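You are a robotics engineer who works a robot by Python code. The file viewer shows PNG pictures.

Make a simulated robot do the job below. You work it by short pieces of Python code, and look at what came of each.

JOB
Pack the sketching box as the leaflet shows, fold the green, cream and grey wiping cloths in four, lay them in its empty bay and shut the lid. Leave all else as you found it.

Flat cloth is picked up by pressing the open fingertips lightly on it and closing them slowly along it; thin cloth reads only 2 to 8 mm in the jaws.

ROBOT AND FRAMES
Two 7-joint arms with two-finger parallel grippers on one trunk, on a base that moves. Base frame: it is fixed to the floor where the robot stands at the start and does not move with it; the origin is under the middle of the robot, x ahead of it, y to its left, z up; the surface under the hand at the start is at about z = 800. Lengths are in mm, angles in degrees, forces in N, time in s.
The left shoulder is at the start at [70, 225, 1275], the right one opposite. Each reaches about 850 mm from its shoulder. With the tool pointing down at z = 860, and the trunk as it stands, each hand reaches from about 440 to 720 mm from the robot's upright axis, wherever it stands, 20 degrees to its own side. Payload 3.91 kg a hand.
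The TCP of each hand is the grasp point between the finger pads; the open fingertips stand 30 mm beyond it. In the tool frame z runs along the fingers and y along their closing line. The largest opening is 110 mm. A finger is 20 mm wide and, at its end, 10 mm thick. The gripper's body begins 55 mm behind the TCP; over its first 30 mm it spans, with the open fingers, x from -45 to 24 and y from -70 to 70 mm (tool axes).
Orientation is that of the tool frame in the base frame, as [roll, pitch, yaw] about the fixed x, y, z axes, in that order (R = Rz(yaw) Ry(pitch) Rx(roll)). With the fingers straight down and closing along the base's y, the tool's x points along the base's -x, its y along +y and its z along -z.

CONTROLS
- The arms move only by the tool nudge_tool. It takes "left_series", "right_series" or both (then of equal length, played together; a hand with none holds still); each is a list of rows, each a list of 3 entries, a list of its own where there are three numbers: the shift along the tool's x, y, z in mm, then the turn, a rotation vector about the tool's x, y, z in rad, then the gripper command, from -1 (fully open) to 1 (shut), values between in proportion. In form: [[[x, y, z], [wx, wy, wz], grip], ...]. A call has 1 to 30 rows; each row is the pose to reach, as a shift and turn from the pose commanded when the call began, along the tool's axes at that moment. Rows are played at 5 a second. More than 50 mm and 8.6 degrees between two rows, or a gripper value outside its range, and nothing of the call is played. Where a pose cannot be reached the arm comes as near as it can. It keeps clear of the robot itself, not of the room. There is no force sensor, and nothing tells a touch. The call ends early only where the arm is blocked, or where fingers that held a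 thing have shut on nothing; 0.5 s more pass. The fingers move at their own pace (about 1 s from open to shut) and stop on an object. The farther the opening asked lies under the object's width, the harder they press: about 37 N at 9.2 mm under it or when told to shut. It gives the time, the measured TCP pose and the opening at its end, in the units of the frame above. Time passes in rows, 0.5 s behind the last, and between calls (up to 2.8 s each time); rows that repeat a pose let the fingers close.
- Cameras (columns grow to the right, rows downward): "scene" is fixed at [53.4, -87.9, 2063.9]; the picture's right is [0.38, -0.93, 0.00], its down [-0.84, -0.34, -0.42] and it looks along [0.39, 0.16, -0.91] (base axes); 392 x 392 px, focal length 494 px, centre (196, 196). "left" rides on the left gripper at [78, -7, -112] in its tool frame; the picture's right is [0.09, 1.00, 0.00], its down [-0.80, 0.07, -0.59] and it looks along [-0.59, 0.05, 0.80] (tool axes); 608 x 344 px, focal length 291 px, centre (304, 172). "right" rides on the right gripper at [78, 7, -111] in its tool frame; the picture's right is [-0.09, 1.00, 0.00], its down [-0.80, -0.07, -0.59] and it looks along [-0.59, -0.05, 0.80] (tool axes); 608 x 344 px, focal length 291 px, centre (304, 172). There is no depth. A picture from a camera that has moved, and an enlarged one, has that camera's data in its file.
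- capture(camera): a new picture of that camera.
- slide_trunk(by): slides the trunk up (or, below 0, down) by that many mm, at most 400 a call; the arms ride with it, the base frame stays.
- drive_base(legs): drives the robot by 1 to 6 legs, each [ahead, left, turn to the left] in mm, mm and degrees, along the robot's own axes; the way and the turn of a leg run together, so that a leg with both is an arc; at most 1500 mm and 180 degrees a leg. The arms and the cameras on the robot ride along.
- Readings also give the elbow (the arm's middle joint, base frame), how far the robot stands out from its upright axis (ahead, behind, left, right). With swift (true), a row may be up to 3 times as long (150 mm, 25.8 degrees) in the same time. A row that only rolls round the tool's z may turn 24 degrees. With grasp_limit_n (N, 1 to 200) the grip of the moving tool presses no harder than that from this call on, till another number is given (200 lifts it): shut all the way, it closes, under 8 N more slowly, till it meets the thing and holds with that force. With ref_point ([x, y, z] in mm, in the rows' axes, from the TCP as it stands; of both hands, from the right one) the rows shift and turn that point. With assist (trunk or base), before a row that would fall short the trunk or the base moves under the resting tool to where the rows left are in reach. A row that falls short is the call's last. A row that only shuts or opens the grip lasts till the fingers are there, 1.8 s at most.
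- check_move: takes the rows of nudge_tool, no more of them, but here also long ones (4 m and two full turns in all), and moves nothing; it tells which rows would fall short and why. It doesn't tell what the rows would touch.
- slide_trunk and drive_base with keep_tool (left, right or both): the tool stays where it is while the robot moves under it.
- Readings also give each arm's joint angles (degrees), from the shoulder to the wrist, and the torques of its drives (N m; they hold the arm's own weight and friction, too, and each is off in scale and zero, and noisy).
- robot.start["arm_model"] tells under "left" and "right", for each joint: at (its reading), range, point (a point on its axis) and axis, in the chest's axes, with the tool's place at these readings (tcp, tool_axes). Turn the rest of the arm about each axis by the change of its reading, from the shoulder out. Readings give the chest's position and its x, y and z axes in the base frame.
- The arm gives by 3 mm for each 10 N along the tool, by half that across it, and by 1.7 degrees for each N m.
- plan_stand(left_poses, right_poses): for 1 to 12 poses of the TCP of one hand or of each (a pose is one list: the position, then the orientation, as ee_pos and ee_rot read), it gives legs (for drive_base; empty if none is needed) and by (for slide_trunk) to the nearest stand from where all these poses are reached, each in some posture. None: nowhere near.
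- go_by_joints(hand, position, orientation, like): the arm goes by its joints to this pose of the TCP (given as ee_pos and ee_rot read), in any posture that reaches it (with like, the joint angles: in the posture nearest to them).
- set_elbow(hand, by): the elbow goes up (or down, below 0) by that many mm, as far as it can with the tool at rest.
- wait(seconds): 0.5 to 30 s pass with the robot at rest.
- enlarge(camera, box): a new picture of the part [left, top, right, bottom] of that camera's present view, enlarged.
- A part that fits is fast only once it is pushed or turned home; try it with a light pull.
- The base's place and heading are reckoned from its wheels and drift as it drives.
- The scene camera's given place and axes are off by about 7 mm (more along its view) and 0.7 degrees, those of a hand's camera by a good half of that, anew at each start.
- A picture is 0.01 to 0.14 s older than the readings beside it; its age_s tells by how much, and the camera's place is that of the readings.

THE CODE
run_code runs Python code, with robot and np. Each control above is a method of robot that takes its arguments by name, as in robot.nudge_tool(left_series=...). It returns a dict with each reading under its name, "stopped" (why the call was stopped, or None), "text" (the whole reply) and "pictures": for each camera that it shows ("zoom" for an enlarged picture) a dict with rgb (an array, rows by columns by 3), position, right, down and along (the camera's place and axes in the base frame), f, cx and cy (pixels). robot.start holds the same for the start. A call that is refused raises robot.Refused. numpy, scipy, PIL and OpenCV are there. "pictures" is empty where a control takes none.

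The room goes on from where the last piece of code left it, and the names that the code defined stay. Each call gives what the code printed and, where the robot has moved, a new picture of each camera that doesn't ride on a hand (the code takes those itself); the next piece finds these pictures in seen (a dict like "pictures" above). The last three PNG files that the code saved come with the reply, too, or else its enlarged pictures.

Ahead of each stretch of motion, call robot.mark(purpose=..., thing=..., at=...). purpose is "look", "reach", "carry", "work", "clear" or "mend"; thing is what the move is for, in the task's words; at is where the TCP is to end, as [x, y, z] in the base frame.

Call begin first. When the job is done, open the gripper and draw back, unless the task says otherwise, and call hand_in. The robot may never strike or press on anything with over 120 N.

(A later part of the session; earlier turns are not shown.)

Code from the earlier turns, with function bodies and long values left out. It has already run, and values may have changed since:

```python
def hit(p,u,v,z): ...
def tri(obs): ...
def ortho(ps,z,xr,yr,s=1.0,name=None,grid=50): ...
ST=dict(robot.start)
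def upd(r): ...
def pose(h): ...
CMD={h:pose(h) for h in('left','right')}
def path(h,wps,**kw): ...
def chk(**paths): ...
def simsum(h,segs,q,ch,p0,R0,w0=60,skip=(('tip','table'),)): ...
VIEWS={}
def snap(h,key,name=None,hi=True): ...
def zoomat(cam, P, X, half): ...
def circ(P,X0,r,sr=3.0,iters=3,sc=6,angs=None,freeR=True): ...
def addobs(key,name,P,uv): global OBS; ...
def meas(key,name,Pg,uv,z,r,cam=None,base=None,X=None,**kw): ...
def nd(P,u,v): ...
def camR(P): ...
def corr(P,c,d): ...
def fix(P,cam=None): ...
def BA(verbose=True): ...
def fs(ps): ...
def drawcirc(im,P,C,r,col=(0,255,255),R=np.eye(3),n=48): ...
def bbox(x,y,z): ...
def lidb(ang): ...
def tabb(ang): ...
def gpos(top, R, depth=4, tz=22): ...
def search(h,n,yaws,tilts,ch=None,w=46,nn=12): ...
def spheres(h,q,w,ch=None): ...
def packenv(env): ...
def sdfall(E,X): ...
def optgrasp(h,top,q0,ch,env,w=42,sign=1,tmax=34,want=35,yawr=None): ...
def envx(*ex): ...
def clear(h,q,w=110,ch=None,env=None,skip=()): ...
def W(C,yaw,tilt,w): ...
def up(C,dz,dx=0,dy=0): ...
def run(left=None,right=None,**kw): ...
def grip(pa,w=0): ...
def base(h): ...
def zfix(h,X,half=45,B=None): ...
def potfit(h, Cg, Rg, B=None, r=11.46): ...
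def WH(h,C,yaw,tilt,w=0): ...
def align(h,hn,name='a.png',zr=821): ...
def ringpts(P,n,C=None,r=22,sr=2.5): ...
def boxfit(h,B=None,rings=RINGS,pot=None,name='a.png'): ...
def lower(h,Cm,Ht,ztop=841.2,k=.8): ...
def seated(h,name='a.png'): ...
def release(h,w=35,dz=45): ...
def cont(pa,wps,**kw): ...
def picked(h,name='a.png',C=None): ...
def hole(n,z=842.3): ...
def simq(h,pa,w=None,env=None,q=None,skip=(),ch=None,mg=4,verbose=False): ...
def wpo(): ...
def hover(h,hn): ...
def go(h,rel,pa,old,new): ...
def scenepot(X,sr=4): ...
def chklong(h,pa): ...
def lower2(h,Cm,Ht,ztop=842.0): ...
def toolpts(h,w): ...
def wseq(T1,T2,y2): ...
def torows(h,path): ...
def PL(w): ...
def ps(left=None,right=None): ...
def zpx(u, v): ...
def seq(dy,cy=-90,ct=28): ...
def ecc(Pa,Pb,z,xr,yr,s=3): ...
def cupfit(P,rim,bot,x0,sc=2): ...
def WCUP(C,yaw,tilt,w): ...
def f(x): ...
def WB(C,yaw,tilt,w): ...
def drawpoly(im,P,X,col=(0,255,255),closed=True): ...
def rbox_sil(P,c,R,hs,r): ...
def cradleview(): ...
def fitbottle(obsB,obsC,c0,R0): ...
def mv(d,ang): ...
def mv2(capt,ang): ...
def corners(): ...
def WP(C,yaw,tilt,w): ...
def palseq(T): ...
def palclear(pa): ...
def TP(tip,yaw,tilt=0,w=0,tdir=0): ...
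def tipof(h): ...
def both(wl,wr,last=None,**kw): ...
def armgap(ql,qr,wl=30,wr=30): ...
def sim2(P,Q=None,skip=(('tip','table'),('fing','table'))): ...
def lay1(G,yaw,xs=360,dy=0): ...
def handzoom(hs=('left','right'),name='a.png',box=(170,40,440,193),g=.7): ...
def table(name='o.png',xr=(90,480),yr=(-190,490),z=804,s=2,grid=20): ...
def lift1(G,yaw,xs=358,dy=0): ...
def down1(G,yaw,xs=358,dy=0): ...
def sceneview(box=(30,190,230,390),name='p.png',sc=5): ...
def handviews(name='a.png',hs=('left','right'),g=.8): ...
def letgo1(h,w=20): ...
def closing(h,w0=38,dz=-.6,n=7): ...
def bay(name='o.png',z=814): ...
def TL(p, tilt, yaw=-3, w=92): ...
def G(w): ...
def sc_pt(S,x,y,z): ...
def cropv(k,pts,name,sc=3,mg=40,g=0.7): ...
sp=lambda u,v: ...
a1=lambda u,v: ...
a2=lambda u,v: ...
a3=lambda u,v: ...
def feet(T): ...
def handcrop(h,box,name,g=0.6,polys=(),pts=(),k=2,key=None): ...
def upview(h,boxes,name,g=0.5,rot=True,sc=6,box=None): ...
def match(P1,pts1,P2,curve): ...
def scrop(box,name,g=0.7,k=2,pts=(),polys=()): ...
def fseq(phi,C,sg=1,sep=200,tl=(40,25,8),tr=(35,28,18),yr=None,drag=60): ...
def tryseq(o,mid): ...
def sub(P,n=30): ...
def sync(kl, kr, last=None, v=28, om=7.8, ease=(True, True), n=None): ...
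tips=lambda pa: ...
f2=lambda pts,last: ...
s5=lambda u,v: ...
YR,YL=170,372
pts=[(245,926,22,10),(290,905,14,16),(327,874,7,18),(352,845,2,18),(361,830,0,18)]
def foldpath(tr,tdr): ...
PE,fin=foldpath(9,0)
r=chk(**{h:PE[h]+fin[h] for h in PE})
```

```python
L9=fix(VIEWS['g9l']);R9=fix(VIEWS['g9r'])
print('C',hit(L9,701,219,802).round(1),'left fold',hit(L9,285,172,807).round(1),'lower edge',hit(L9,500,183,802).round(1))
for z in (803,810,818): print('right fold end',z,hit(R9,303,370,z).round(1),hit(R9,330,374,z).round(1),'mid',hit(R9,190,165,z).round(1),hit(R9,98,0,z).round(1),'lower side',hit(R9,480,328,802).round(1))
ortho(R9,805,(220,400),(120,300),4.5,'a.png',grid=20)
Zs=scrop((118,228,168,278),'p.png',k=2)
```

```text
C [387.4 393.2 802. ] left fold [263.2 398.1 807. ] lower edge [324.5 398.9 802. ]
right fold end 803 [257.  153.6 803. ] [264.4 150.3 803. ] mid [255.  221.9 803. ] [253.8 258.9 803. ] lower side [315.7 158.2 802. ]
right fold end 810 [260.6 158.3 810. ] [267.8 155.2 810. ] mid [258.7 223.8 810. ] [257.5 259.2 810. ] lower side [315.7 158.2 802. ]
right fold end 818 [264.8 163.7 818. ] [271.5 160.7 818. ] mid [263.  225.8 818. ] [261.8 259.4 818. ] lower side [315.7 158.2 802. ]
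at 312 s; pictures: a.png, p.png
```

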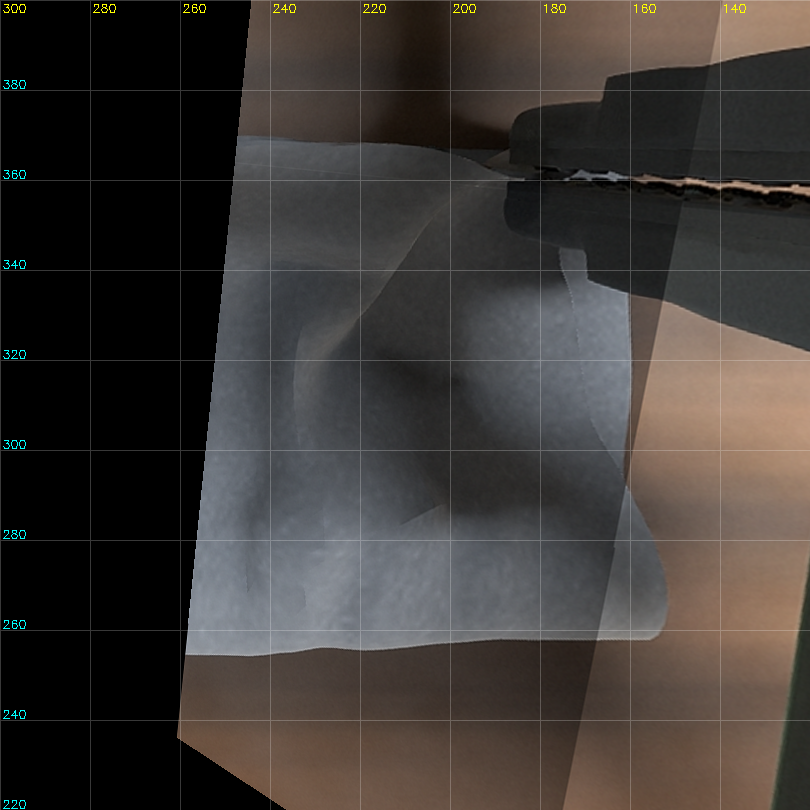

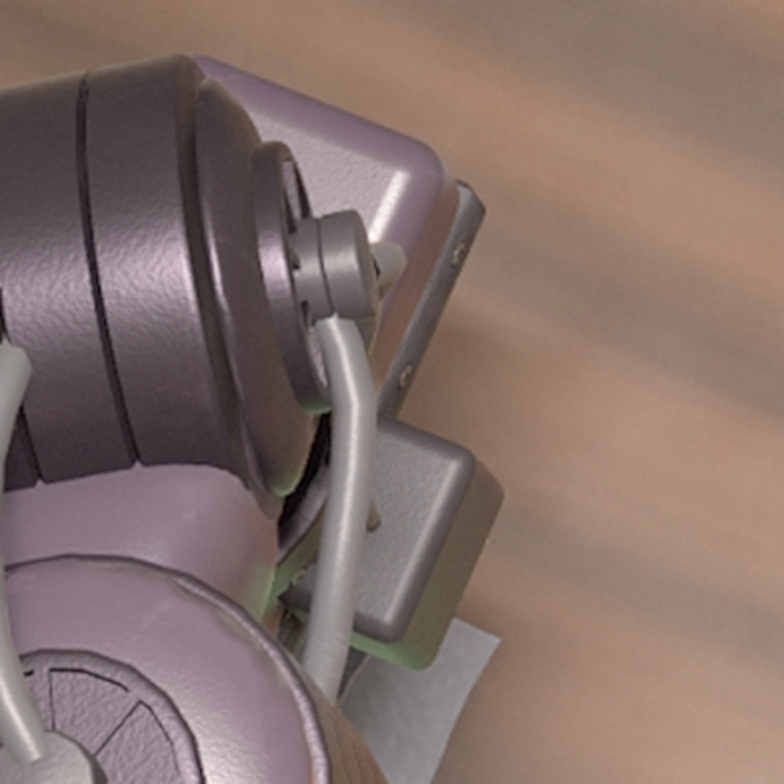

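```python
kl=[TP([370,389.5,822],-90,0,0),TP([377,389,813],-90,0,0),TP([379,389,810],-90,0,0)]
kr=[TP([357,188,821],-90,9,0),TP([356,188,814],-90,9,0),TP([356,188,812],-90,9,0)]
kl+=[TP([383,389,810],-90,0,18),TP([388,389,811],-90,0,18),TP([393,389,813],-90,0,18),TP([396,389,824],-90,1,18),TP([392,392,850],-90,4,18)]
kr+=[TP([360,188,812],-90,9,18),TP([365,188,813],-90,9,18),TP([371,188,815],-90,9,18),TP([375,188,828],-90,11,18),TP([370,186,856],-90,14,18)]
P_={'left':kl,'right':kr};sim2(P_);r=chk(**P_);assert 'every row' in r['text']
run(left=kl[:3],right=kr[:3])
robot.mark(purpose='clear',thing='grey wiping cloth',at=kr[-1][0].round().tolist())
run(left=kl[3:],right=kr[3:])
snap('left','g10l','l.png');snap('right','g10r','r.png');S=table('o.png',xr=(180,440),yr=(80,460),z=804,s=3,grid=20)
```

```text
left 8 rows q [ 66  30 -84  68 -73 -19  34] elb [ 157.  570. 1210.] err0.1 lim11@0 j5 | w5-shelf:35@6 fore-shelf:49@6 w5-leaf:54@6 fore-leaf:67@6 w6-shelf:68@7 w6-leaf:88@7 body-table:95@2
right 8 rows q [ 16  -1 -30  85  -3 -86 123] elb [   9.    2. 1036.] err0.1 lim19@5 j2 | body-table:85@2 roll-table:115@2 body-lid:118@7 body-lw:118@2 body-bw:123@4 w6-shelf:124@6 w6-lid:126@5
  gap 48 ('body', 'cam', 1)
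['every row is in reach']
t 312.7 stopped None
left [378.3, 387.6, 839.8] [179.9, -0.1, 89.8] w 1.7 q [ 63  26 -85  61 -71 -17  30] elb [156.0, 550.0, 1196.0] err [-0.7 -1.4 -0.2]
right [351.2, 187.8, 841.7] [170.6, 0.0, 90.1] w 1.7 q [ 15  -3 -29  78  -3 -84 123] elb [3.0, 8.0, 1035.0] err [-0.1 -0.2  0.1]
t 314.9 stopped None
left [388.7, 391.7, 879.9] [176.1, -0.2, 90.1] w 17.5 q [ 67  31 -85  69 -73 -19  35] elb [154.0, 571.0, 1215.0] err [-1.2 -0.3 -0. ]
right [361.9, 186.1, 885.7] [165.9, 0.0, 90.2] w 17.5 q [ 15   0 -31  86  -2 -87 123] elb [5.0, -3.0, 1035.0] err [-0.8  0.1  0.6]
at 315 s; pictures: scene, l.png, r.png, o.png
```

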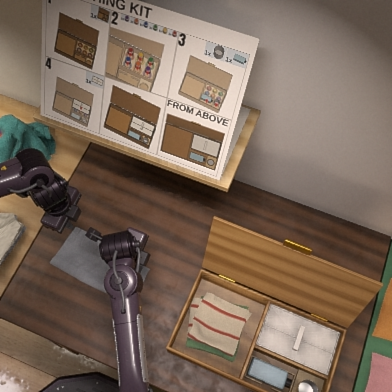

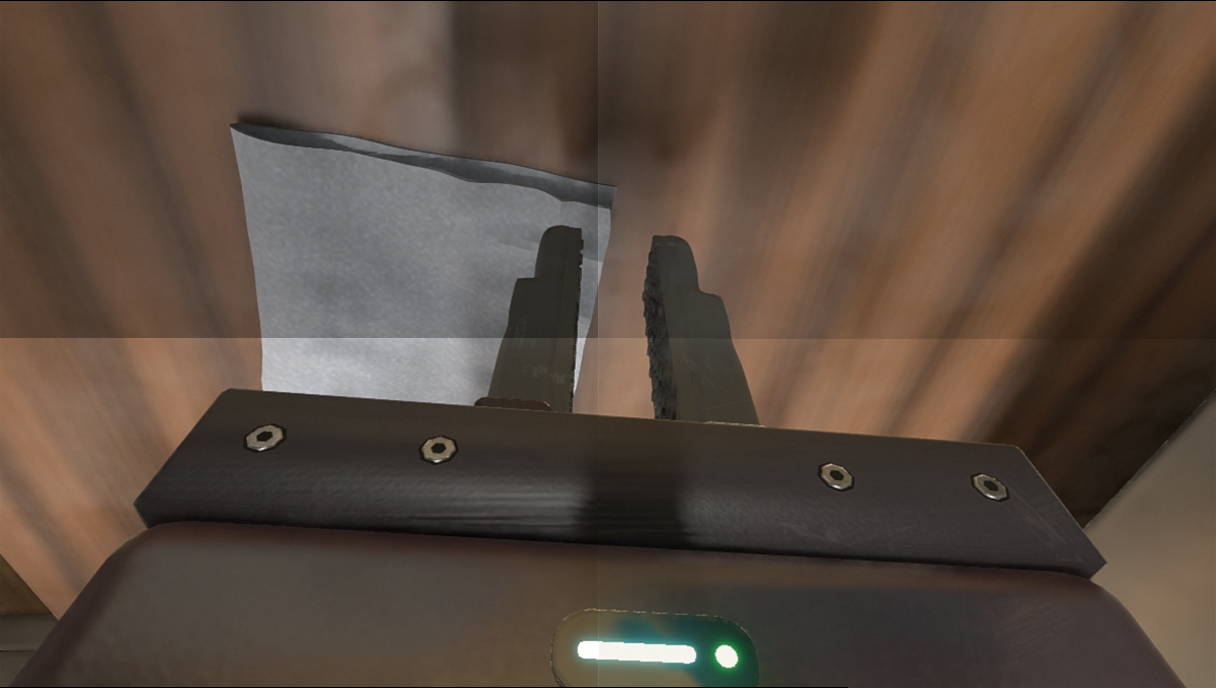

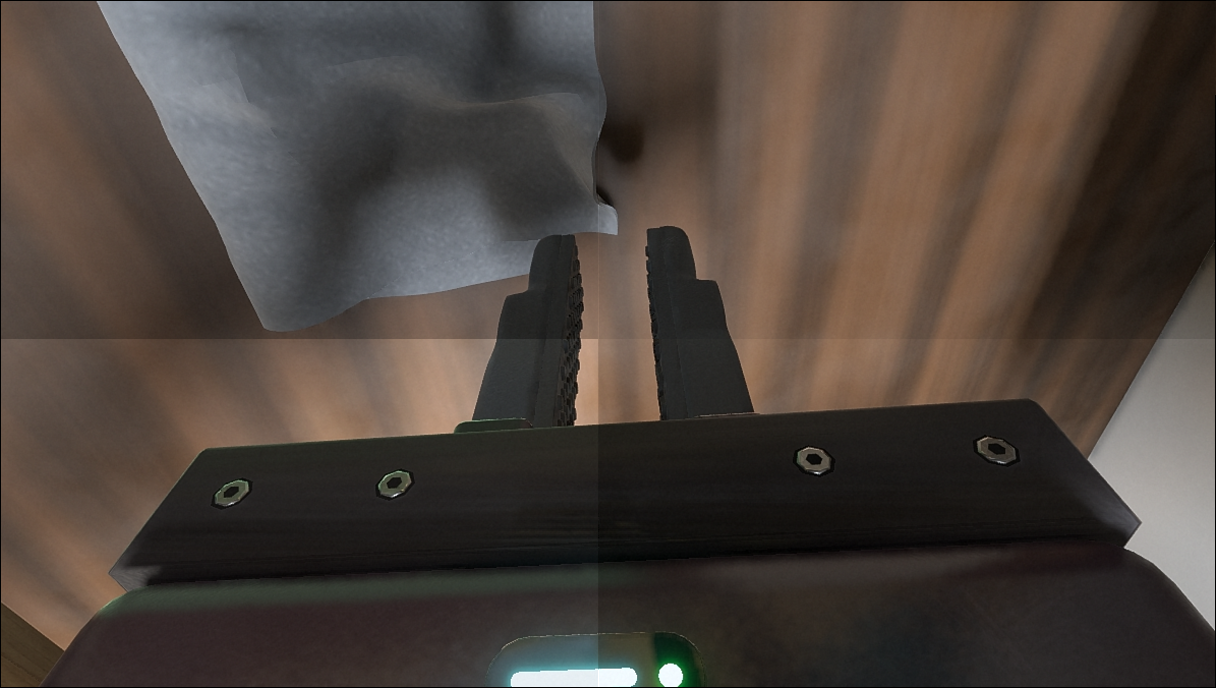

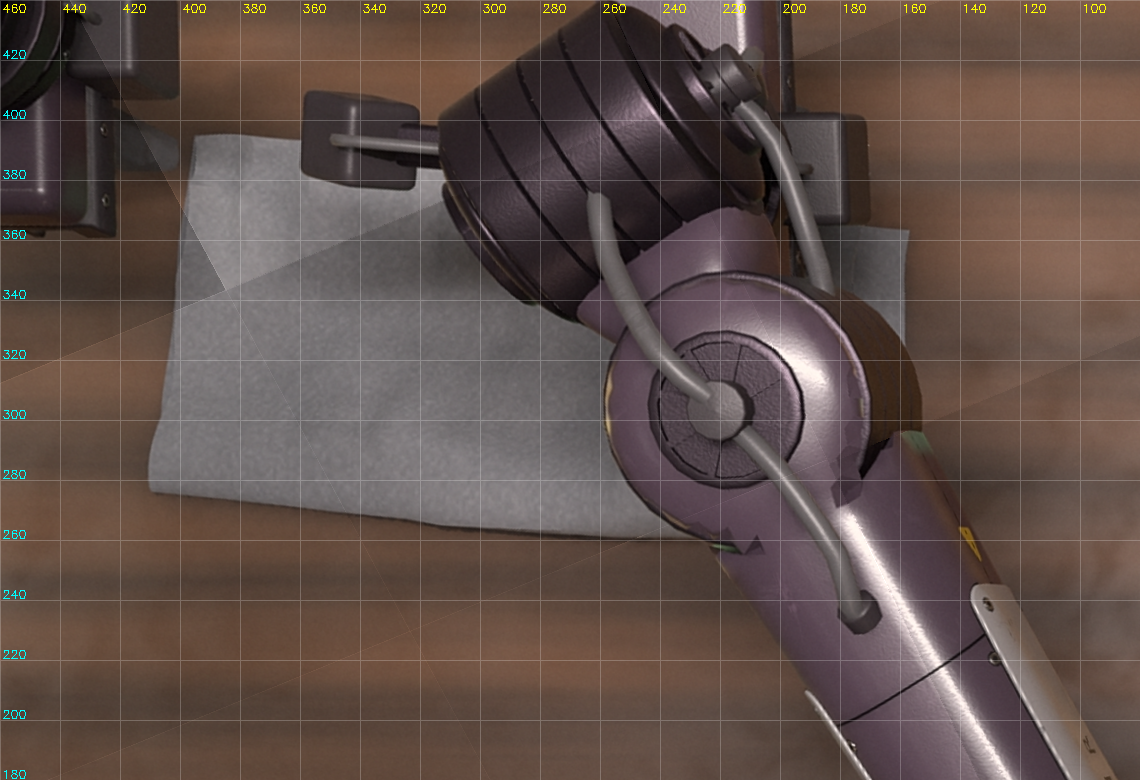

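```python
R10=fix(VIEWS['g10r']);L10=fix(VIEWS['g10l'])
print('A',hit(R10,618,235,804).round(1),'fold end R',hit(R10,270,330,808).round(1),'B',hit(L10,611,209,804).round(1),'C',hit(L10,616,187,802).round(1),'fold end L',hit(L10,231,125,806).round(1))
C3=np.array([318.,276.])
for yaw,tl in ((-6,0),(-6,6),(-6,12)):
    pa=path('right',[TP([340,230,870],-50,12,62),TP([*C3,860],yaw,tl,62),TP([*C3,800],yaw,tl,62)],v=35,om=8);print(yaw,tl);simq('right',pa);chk(right=pa)
for yaw in (-6,-186):
    pa=path('left',[TP([360,340,870],(yaw-90)/2,2,62),TP([*C3,860],yaw,0,62),TP([*C3,800],yaw,0,62)],v=35,om=8);print('left',yaw);simq('left',pa);chk(left=pa)
```

```text
A [383.6 168.8 804. ] fold end R [260.2 159.8 808. ] B [393.5 387.8 804. ] C [394.6 395.  802. ] fold end L [276.8 407.1 806. ]
-6 0
right 14 rows q [ 24 -12 -29  60 -36 -86  73] elb [  47.   59. 1061.] err0.1 lim8@10 j2 | tip-table:-0@13 fing-table:27@13 body-table:85@13 roll-table:105@13 w6-shelf:117@10 body-lid:128@0 body-lw:128@0
["right hand would fall short: row 8, 9, 10, 11, 12, 13, 14 (row 8: the arm would meet the robot's body; short by 9.0 mm and 6.0 degrees; another posture of the arm reaches the last pose; with assist the robot looks for a place from which the rows are in reach)"]
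-6 6
right 14 rows q [ 23  -7 -37  66 -35 -82  78] elb [  41.   38. 1053.] err0.1 lim12@10 j2 | tip-table:-1@13 fing-table:25@13 body-table:81@13 roll-table:104@13 cam-table:120@13 body-lid:128@0 w6-shelf:128@0
["right hand would fall short: row 10, 11, 12, 13, 14 (row 10: the arm would meet the robot's body; short by 9.0 mm and 8.0 degrees; another posture of the arm reaches the last pose; with assist the robot looks for a place from which the rows are in reach)"]
-6 12
right 14 rows q [ 23  -2 -45  71 -33 -79  83] elb [  41.   14. 1050.] err0.1 lim17@10 j2 | tip-table:-3@13 fing-table:23@13 body-table:77@13 roll-table:102@13 cam-table:109@13 body-lid:128@0 w6-shelf:128@0
['every row is in reach']
left -6
left 14 rows q [ 62  17 -90  68 -72 -22 132] elb [ 168.  505. 1180.] err0.1 lim4@10 j5 | tip-table:-0@13 fing-table:27@13 w5-shelf:46@0 w5-leaf:61@0 fore-shelf:64@0 w6-shelf:68@0 fore-leaf:79@0
['left hand would fall short: row 10, 11, 12, 13, 14 (row 10: the arm would meet the other arm; short by 13.0 mm and 7.0 degrees; the last pose is in reach with the trunk moved by 100.0 mm; with assist the robot looks for a place from which the rows are in reach)']
left -186
left 16 rows q [  70   16 -103   70  -66  -13  -42] elb [ 184.  500. 1211.] err0.0 lim9@6 j5 | tip-table:-0@15 fing-table:27@15 w5-shelf:46@0 w5-leaf:62@0 fore-shelf:65@0 w6-shelf:69@0 fore-leaf:80@0
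['left hand would fall short: row 12, 13, 14, 15, 16 (row 12: the arm would meet the other arm; short by 14.0 mm and 9.0 degrees; the last pose is in reach with the trunk moved by 100.0 mm; with assist the robot looks for a place from which the rows are in reach)']
at 315 s; pictures: scene
```

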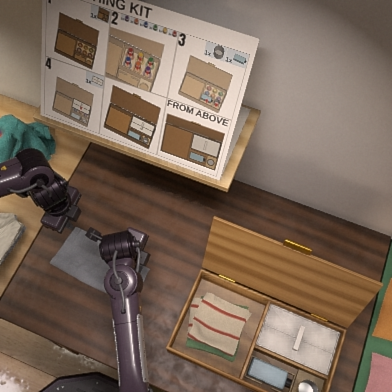

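```python
Zr=handcrop('right',(115,0,415,170),'a.png',g=0.55,pts=[[364,158,802],[366,185,802],[368,220,802]])
Zs=scrop((120,230,165,275),'p.png',k=2,pts=[[383.6,168.8,804]])
```

```text
at 315 s; pictures: a.png, p.png
```

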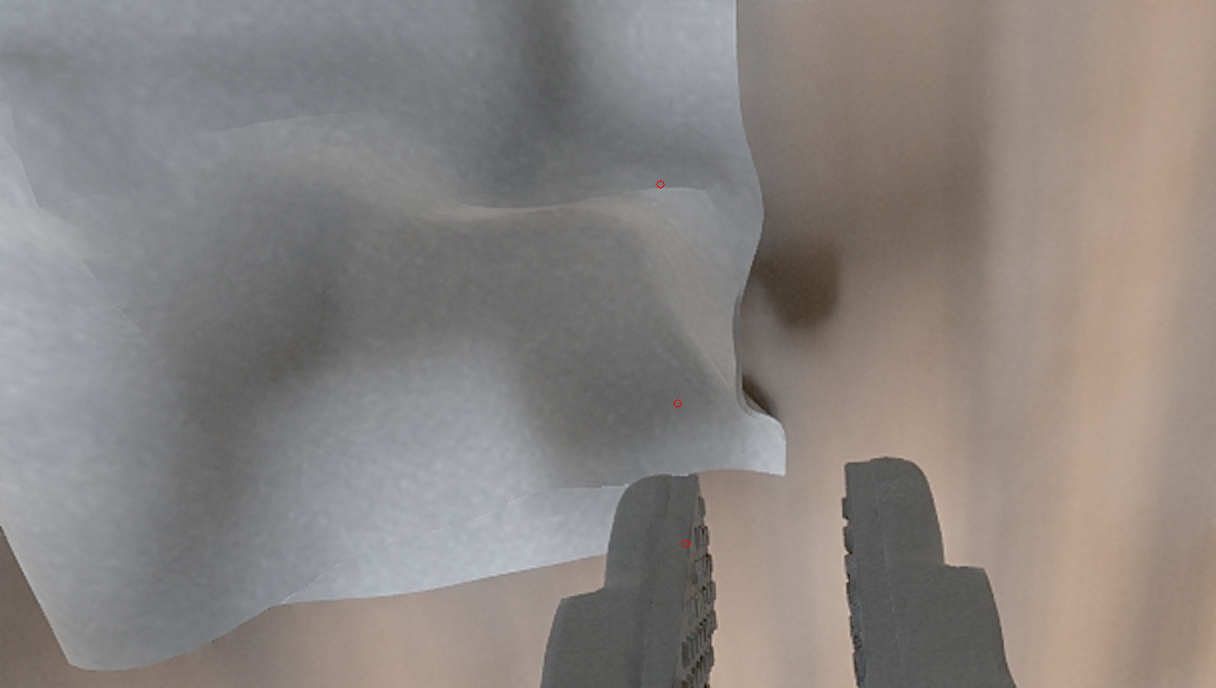

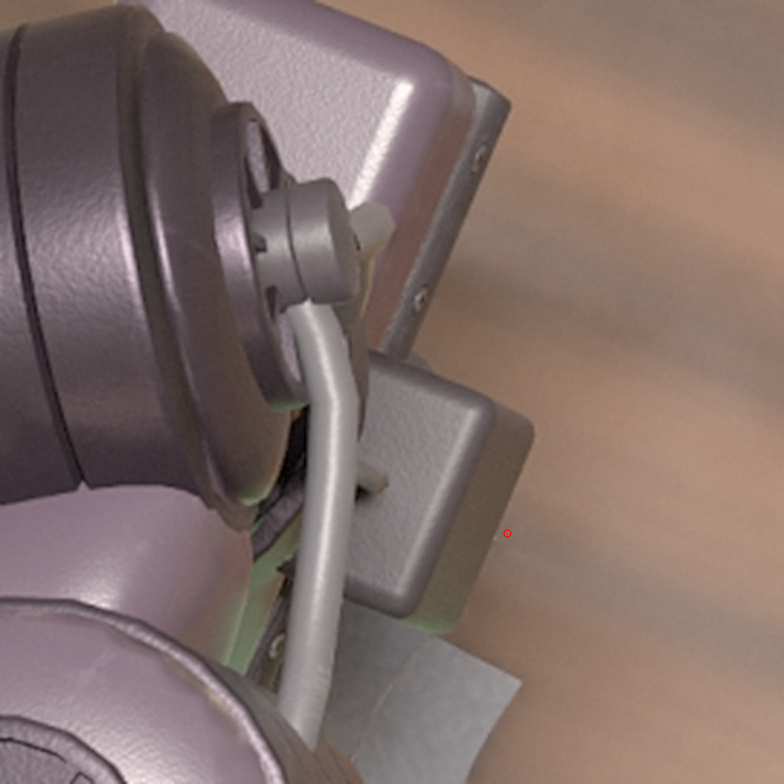

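```python
robot.mark(purpose='reach',thing='grey wiping cloth',at=[377,173,832])
r=upd(robot.drive_base(legs=[[0,80,0]],keep_tool='both'))
print(r['text'][:300]);print(r['stopped'],ST['robot x, y, heading'],ST['chest position'])
for h in ('left','right'): CMD[h]=pose(h);print(h,tipof(h).round(1),ST[h+'_joint angles'])
P=snap('right','g11r','r.png');R11=fix(P)
```

```text
t: 317.1
left_ee_pos: [389.6, 392.3, 880.5]
left_ee_rot: [176.1, -0.1, 90.1]
left_width: 17.5
left_joint angles: [66.9, 19.1, -84.7, 63.6, -74.5, -21.1, 40.3]
left_joint torques: [17.09, -0.92, 8.55, 2.41, 0.13, -0.12, 0.14]
left_elbow: [175.0, 595.0, 1208.0]
right_ee_pos: [362.4, 187.4, 886.2]
righ
None [-159.8, 293.0, 0.0] [-155.7, 290.9, 1319.3]
left [391.6 392.4 850.6] [66.9, 19.1, -84.7, 63.6, -74.5, -21.1, 40.3]
right [369.8 187.4 857.1] [9.3, 2.0, -19.1, 92.5, -5.2, -87.0, 114.3]
at 317 s; pictures: scene, r.png
```

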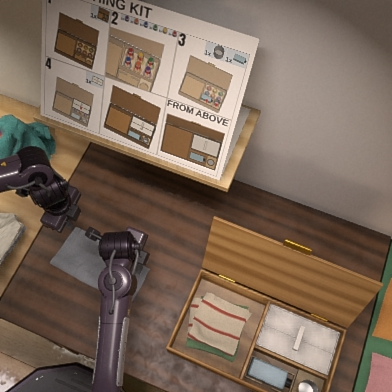

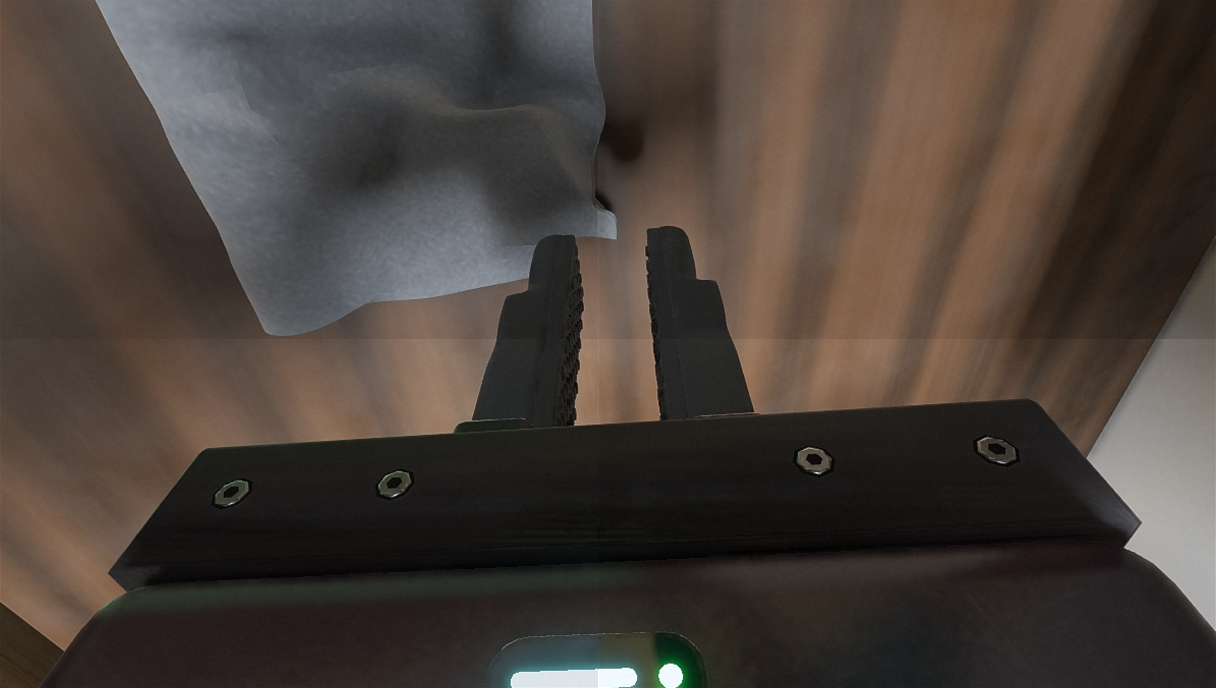

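```python
R11=fix(VIEWS['g11r']);print('A',hit(R11,616,239,805).round(1))
for yaw,tl in ((-6,0),(-6,6),(-15,0)):
    pa=path('right',[TP([374,178,845],yaw,tl,24),TP([376,174,802],yaw,tl,24),TP([350,175,870],yaw,tl,0),TP([358,160,810],yaw,tl,0),TP([340,220,860],-6,0,62),TP([318,276,850],-6,0,62),TP([318,276,797],-6,0,62),TP([320,270,900],-8,2,0),TP([310,150,985],-45,10),TP([330,-45,990],-85,14),TP([362,-62,940],-90,16),TP([255,-62,838],-90,25)],v=60,om=15);print(yaw,tl,len(pa));simq('right',pa);chklong('right',pa)
LP=TP([275,465,935],-70,42,30,-70)
pl=path('left',[TP([365,410,885],-88,12,24,-30),LP],v=35);simq('left',pl);chk(left=pl)
```

```text
A [383.3 168.7 805. ]
-6 0 25
right 25 rows q [ -8 -19  42 112 -34 -72  79] elb [-116.  151. 1032.] err9.0 lim4@14 j6 | tip-table:9@6 body-fw:26@24 fing-fw:29@24 fing-table:36@6 body-lid:41@21 tip-fw:43@24 tip-lid:43@21
["right hand would fall short: row 23 (row 23: the arm would meet the robot's body; short by 19.0 mm and 1.0 degrees; another posture of the arm reaches the last pose; with assist the robot looks for a place from which the rows are in reach)"]
-6 6 25
right 25 rows q [ -8 -19  42 112 -34 -72  79] elb [-116.  151. 1032.] err8.9 lim4@14 j6 | tip-table:9@6 body-fw:26@24 fing-fw:29@24 fing-table:36@6 body-lid:42@21 tip-fw:43@24 tip-lid:43@21
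["right hand would fall short: row 23 (row 23: the arm would meet the robot's body; short by 19.0 mm and 1.0 degrees; another posture of the arm reaches the last pose; with assist the robot looks for a place from which the rows are in reach)"]
-15 0 25
right 25 rows q [ -8 -18  42 112 -35 -72  81] elb [-117.  148. 1032.] err9.1 lim4@14 j6 | tip-table:8@11 body-fw:26@24 fing-fw:29@24 fing-table:35@11 body-lid:43@21 tip-fw:43@24 tip-lid:44@21
["right hand would fall short: row 23 (row 23: the arm would meet the robot's body; short by 21.0 mm and 1.0 degrees; another posture of the arm reaches the last pose; with assist the robot looks for a place from which the rows are in reach)"]
left 9 rows q [ 43  74 -68 113 -39   7  49] elb [ -17.  802. 1248.] err0.1 lim10@0 j5 | w5-shelf:55@0 tip-table:60@0 w5-leaf:70@0 fore-shelf:76@0 w6-shelf:78@0 tip-shirts:84@8 fing-table:87@0
['every row is in reach']
at 317 s; pictures: scene
```

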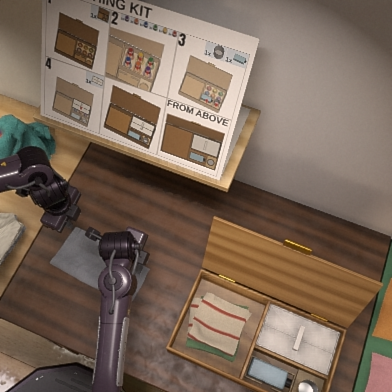

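```python
pr=path('right',[TP([374,177,838],-6,0,24)],v=30,om=8)
n=len(pr);pl=path('left',[TP([365,410,885],-88,12,24,-30),LP],v=35,n=n)
P_={'left':pl,'right':pr};sim2(P_);r=chk(**P_);assert 'every row' in r['text']
robot.mark(purpose='mend',thing='grey wiping cloth',at=[377,173,832])
run(**P_)
R12=fix(snap('right','g12r','r.png'));ortho(R12,804,(230,400),(130,300),5.5,'a.png',grid=10);snap('left','g12l','l.png');
```

```text
left 12 rows q [ 43  74 -69 113 -39   7  49] elb [ -17.  802. 1249.] err0.0 lim10@0 j5 | w5-shelf:51@0 w5-leaf:66@0 fore-shelf:71@0 w6-shelf:75@0 tip-shirts:84@11 fore-leaf:86@0 w6-leaf:94@0
right 12 rows q [ 22  -6  -2  72 -47 -96  57] elb [  42.   98. 1051.] err0.1 lim17@9 j2 | body-lid:76@9 w6-shelf:79@11 body-lw:90@7 body-bw:91@8 w6-leaf:98@11 w5-lid:100@11 w6-lid:104@10
  gap 60 ('body', 'cam', 0)
['every row is in reach']
t 320.5 stopped None
left [269.2, 483.3, 956.9] [179.9, 42.0, 109.7] w 28.7 q [ 42  74 -68 113 -39   7  48] elb [-21.0, 798.0, 1251.0] err [ 1.1 -0.6 -0.4]
right [373.7, 176.7, 868.1] [180.0, -0.1, 174.1] w 23.8 q [ 21  -6  -3  73 -43 -96  54] elb [36.0, 96.0, 1049.0] err [-0.3 -0.3  0.1]
at 321 s; pictures: scene, r.png, a.png, l.png
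```

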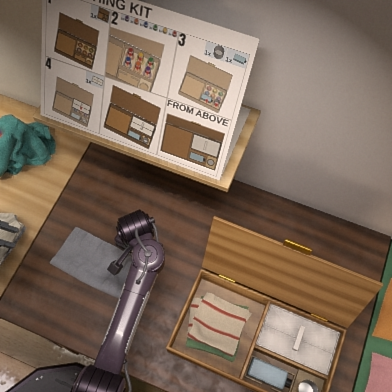

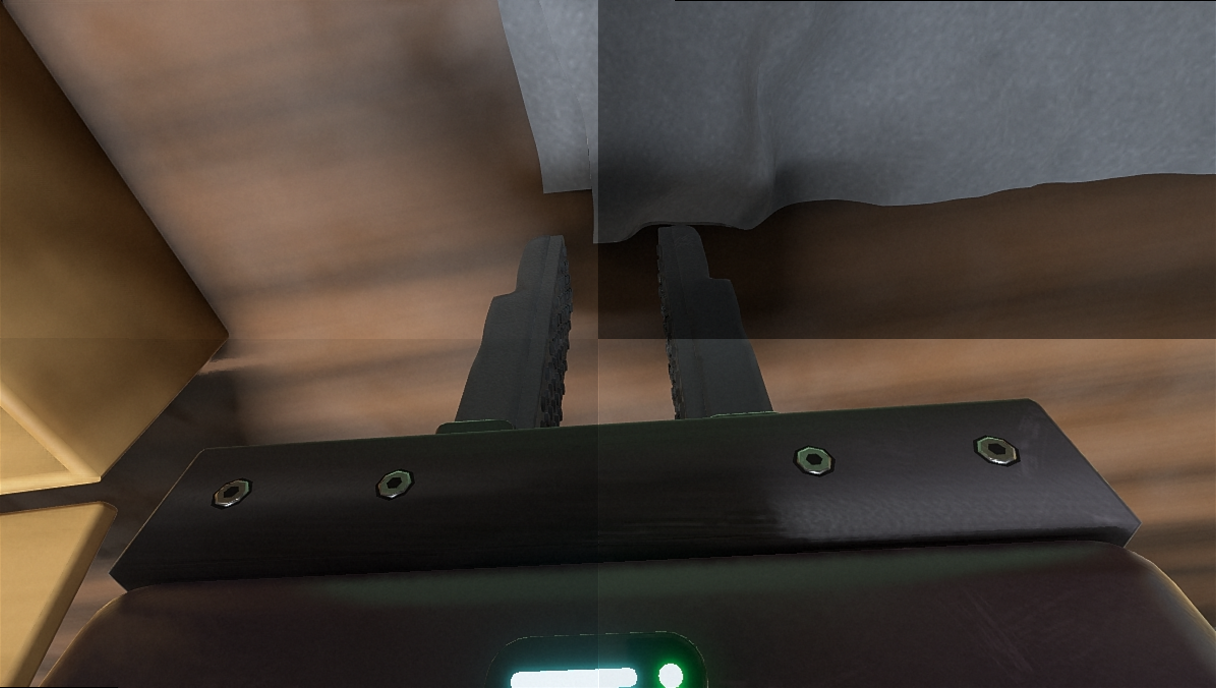

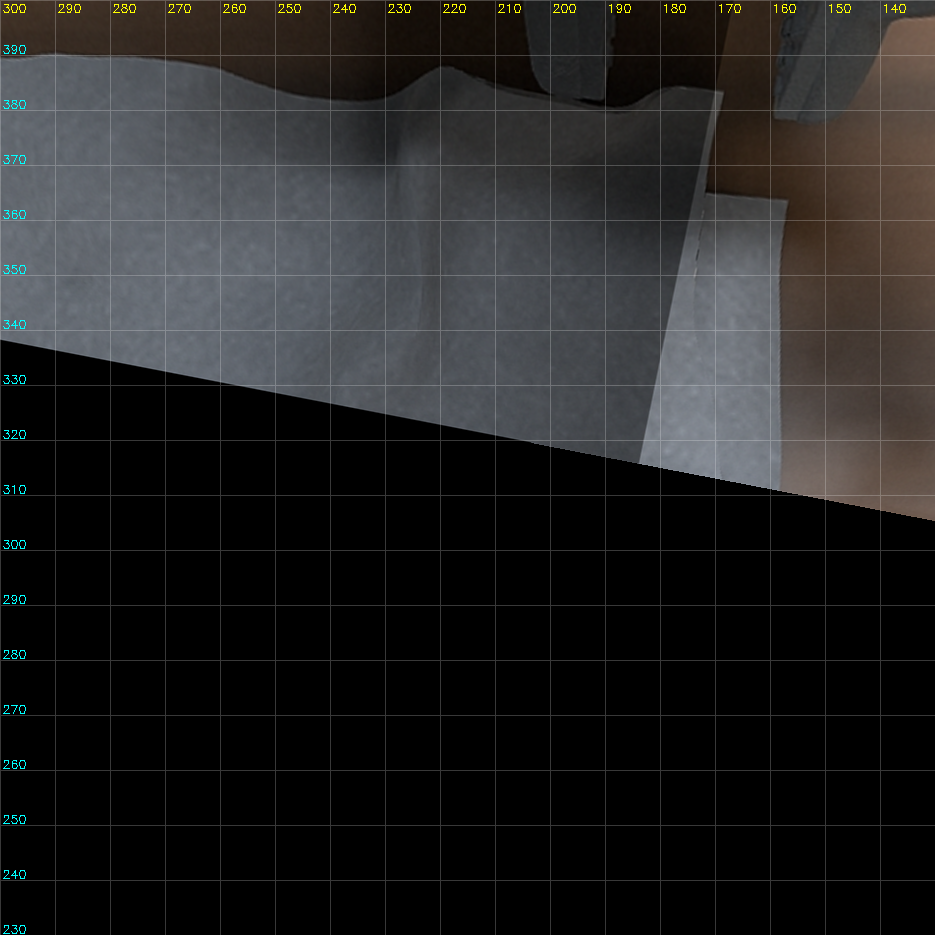

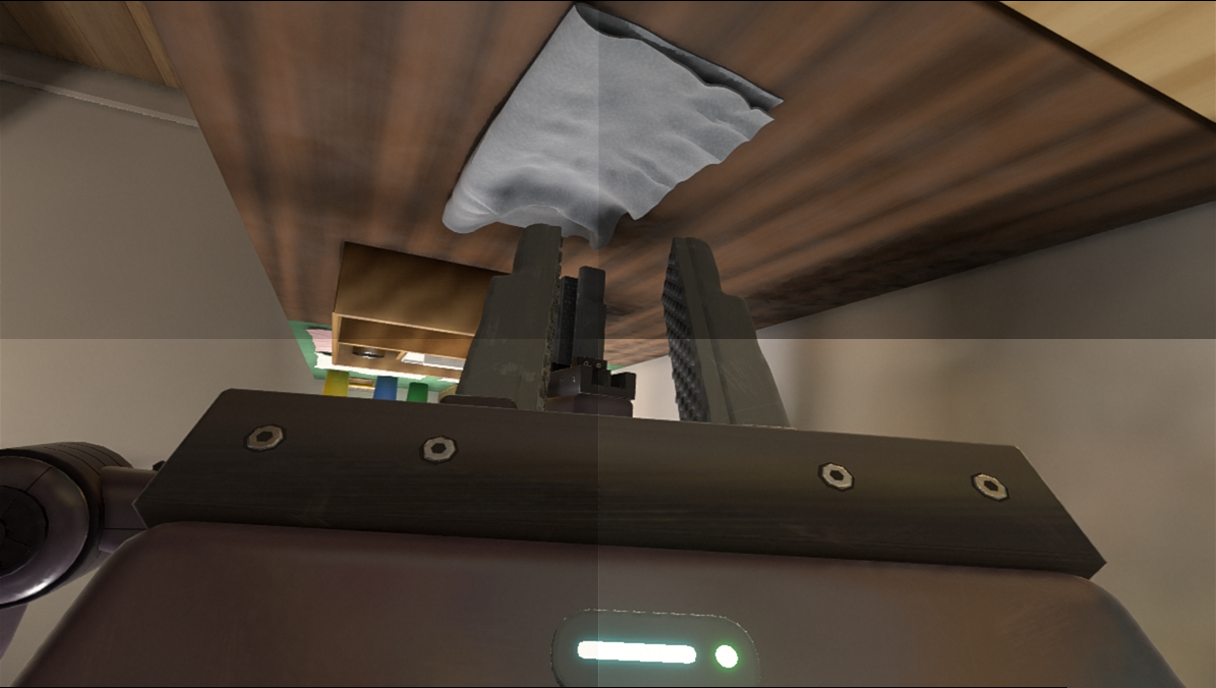

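```python
A,e=tri([(R11,616,239),(R12,594,243)]);print('A',A.round(1),e,'D',hit(R12,543,192,801.6).round(1),hit(R12,590,190,801.6).round(1))
GA=np.array([378.5,175,800.7])
run(right=[TP(GA+[-2,1,20],-6,0,26),TP(GA+[0,0,5],-6,0,26),TP(GA,-6,0,26)])
print(tipof('right'))
Zr=handcrop('right',(200,50,412,170),'a.png',g=0.55)
```

```text
A [383.2 168.6 804.5] [0.2360825283733476, 0.23608252837338622] D [363.9 156.2 801.6] [366.1 170.9 801.6]
t 321.5 stopped None
right [378.6, 174.3, 831.5] [-179.9, -0.1, 174.1] w 26.4 q [ 24  -2  -8  65 -43 -88  57] elb [47.0, 77.0, 1053.0] err [ 0.1 -0.7  0.8]
[378.54253539 174.2532997  801.50009139]
at 322 s; pictures: scene, a.png
```

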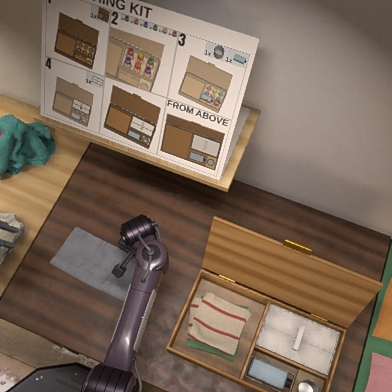

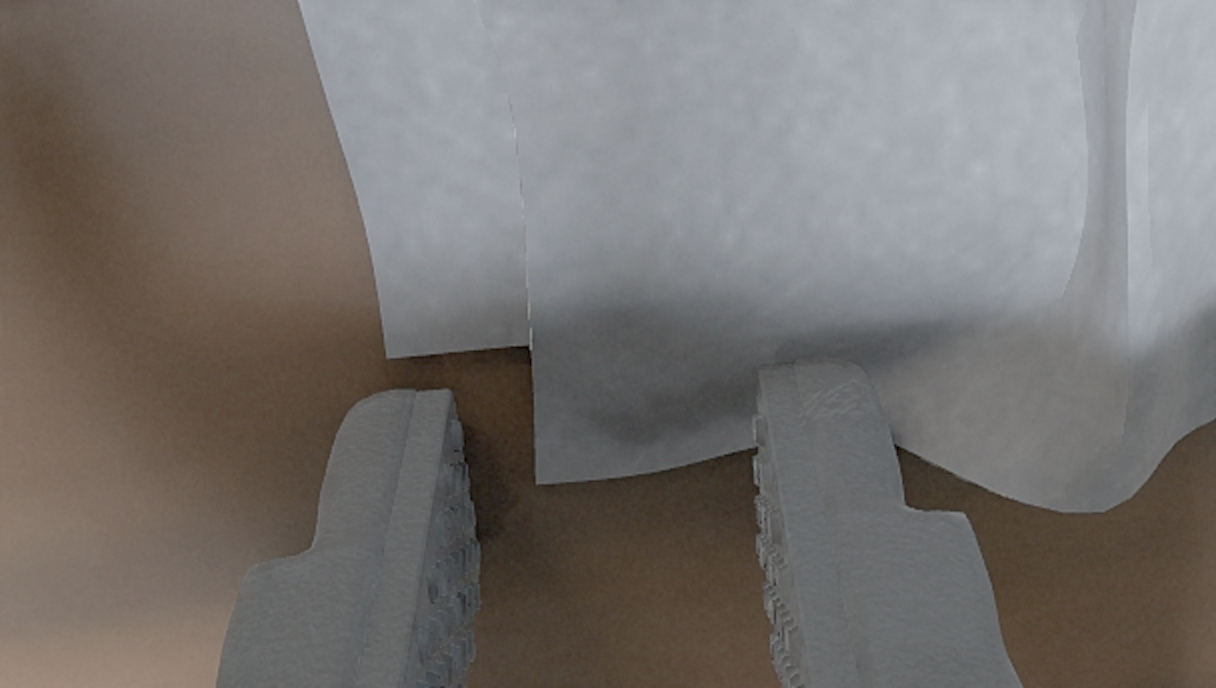

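```python
run(right=[TP(GA+[0,0,-.2],-6,0,14),TP(GA+[0,0,-.3],-6,0,0)],grasp_limit_n=30)
Zr=handcrop('right',(200,50,412,170),'a.png',g=0.55);snap('left','g13l','l.png');
```

```text
t 327.5 stopped None
right [378.5, 174.8, 831.8] [179.8, 0.1, 174.2] w 0.0 q [ 23  -2  -8  65 -44 -88  57] elb [46.0, 77.0, 1052.0] err [ 0.  -0.2  1.4]
at 328 s; pictures: scene, a.png, l.png
```

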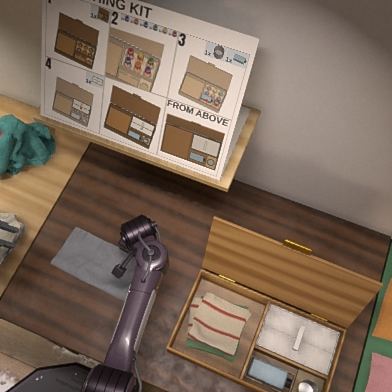

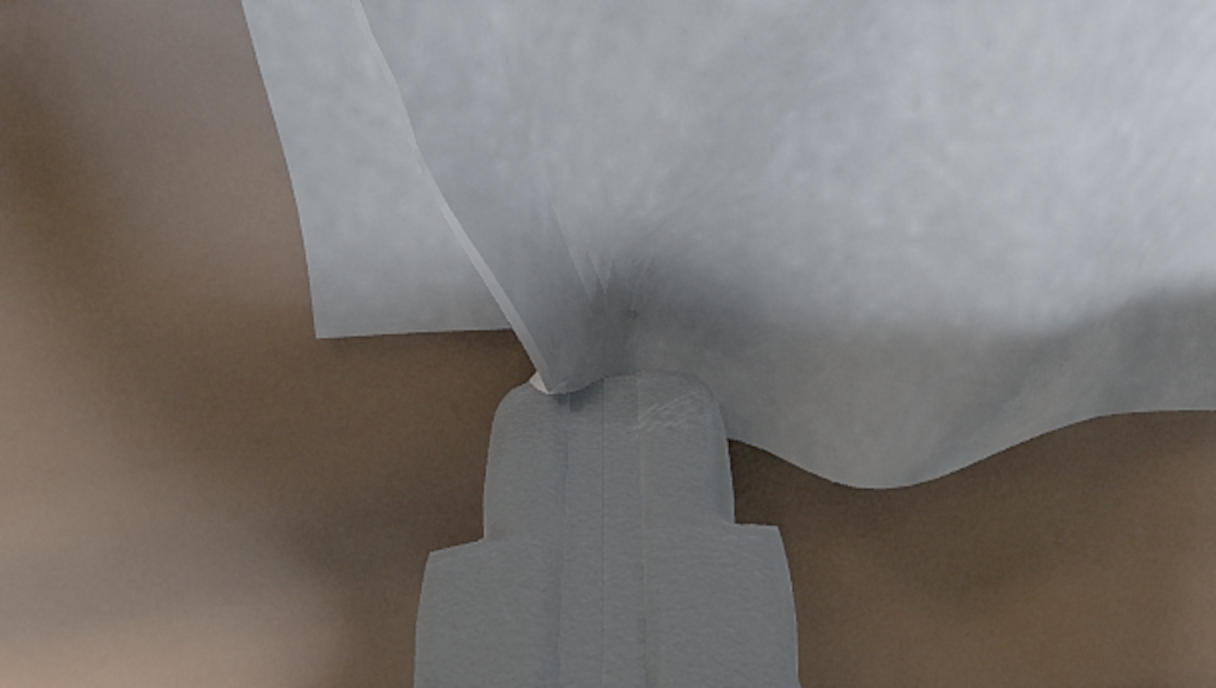

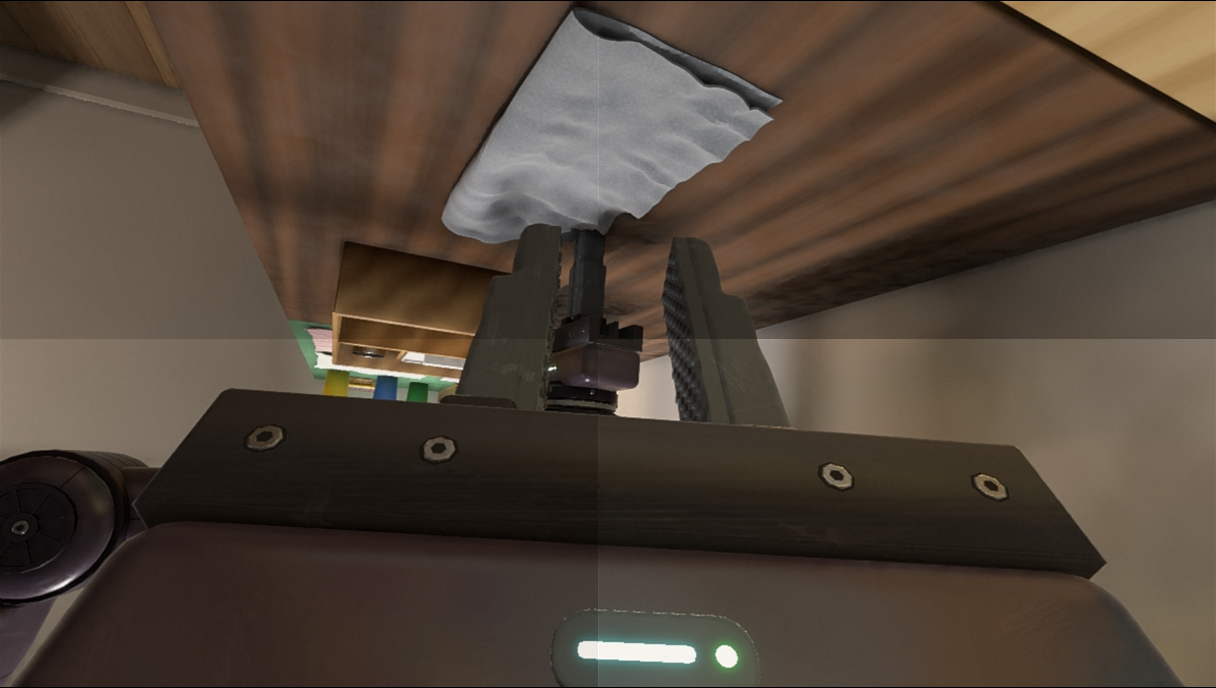

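```python
run(right=[TP(GA+[3,0,8],-6,0,0),TP(GA+[2,0,24],-6,0,26),TP(GA+[0,0,32],-6,0,26)])
R13=fix(snap('right','g13r','r.png'));ortho(R13,804,(230,400),(130,300),5.5,'a.png',grid=10);snap('left','g13l','l.png');
```

```text
t 328.6 stopped None
right [378.6, 174.4, 862.6] [179.8, 0.1, 174.2] w 26.1 q [ 22  -5  -3  71 -46 -94  56] elb [42.0, 91.0, 1051.1] err [ 0.1 -0.6 -0.1]
at 329 s; pictures: scene, r.png, a.png, l.png
```

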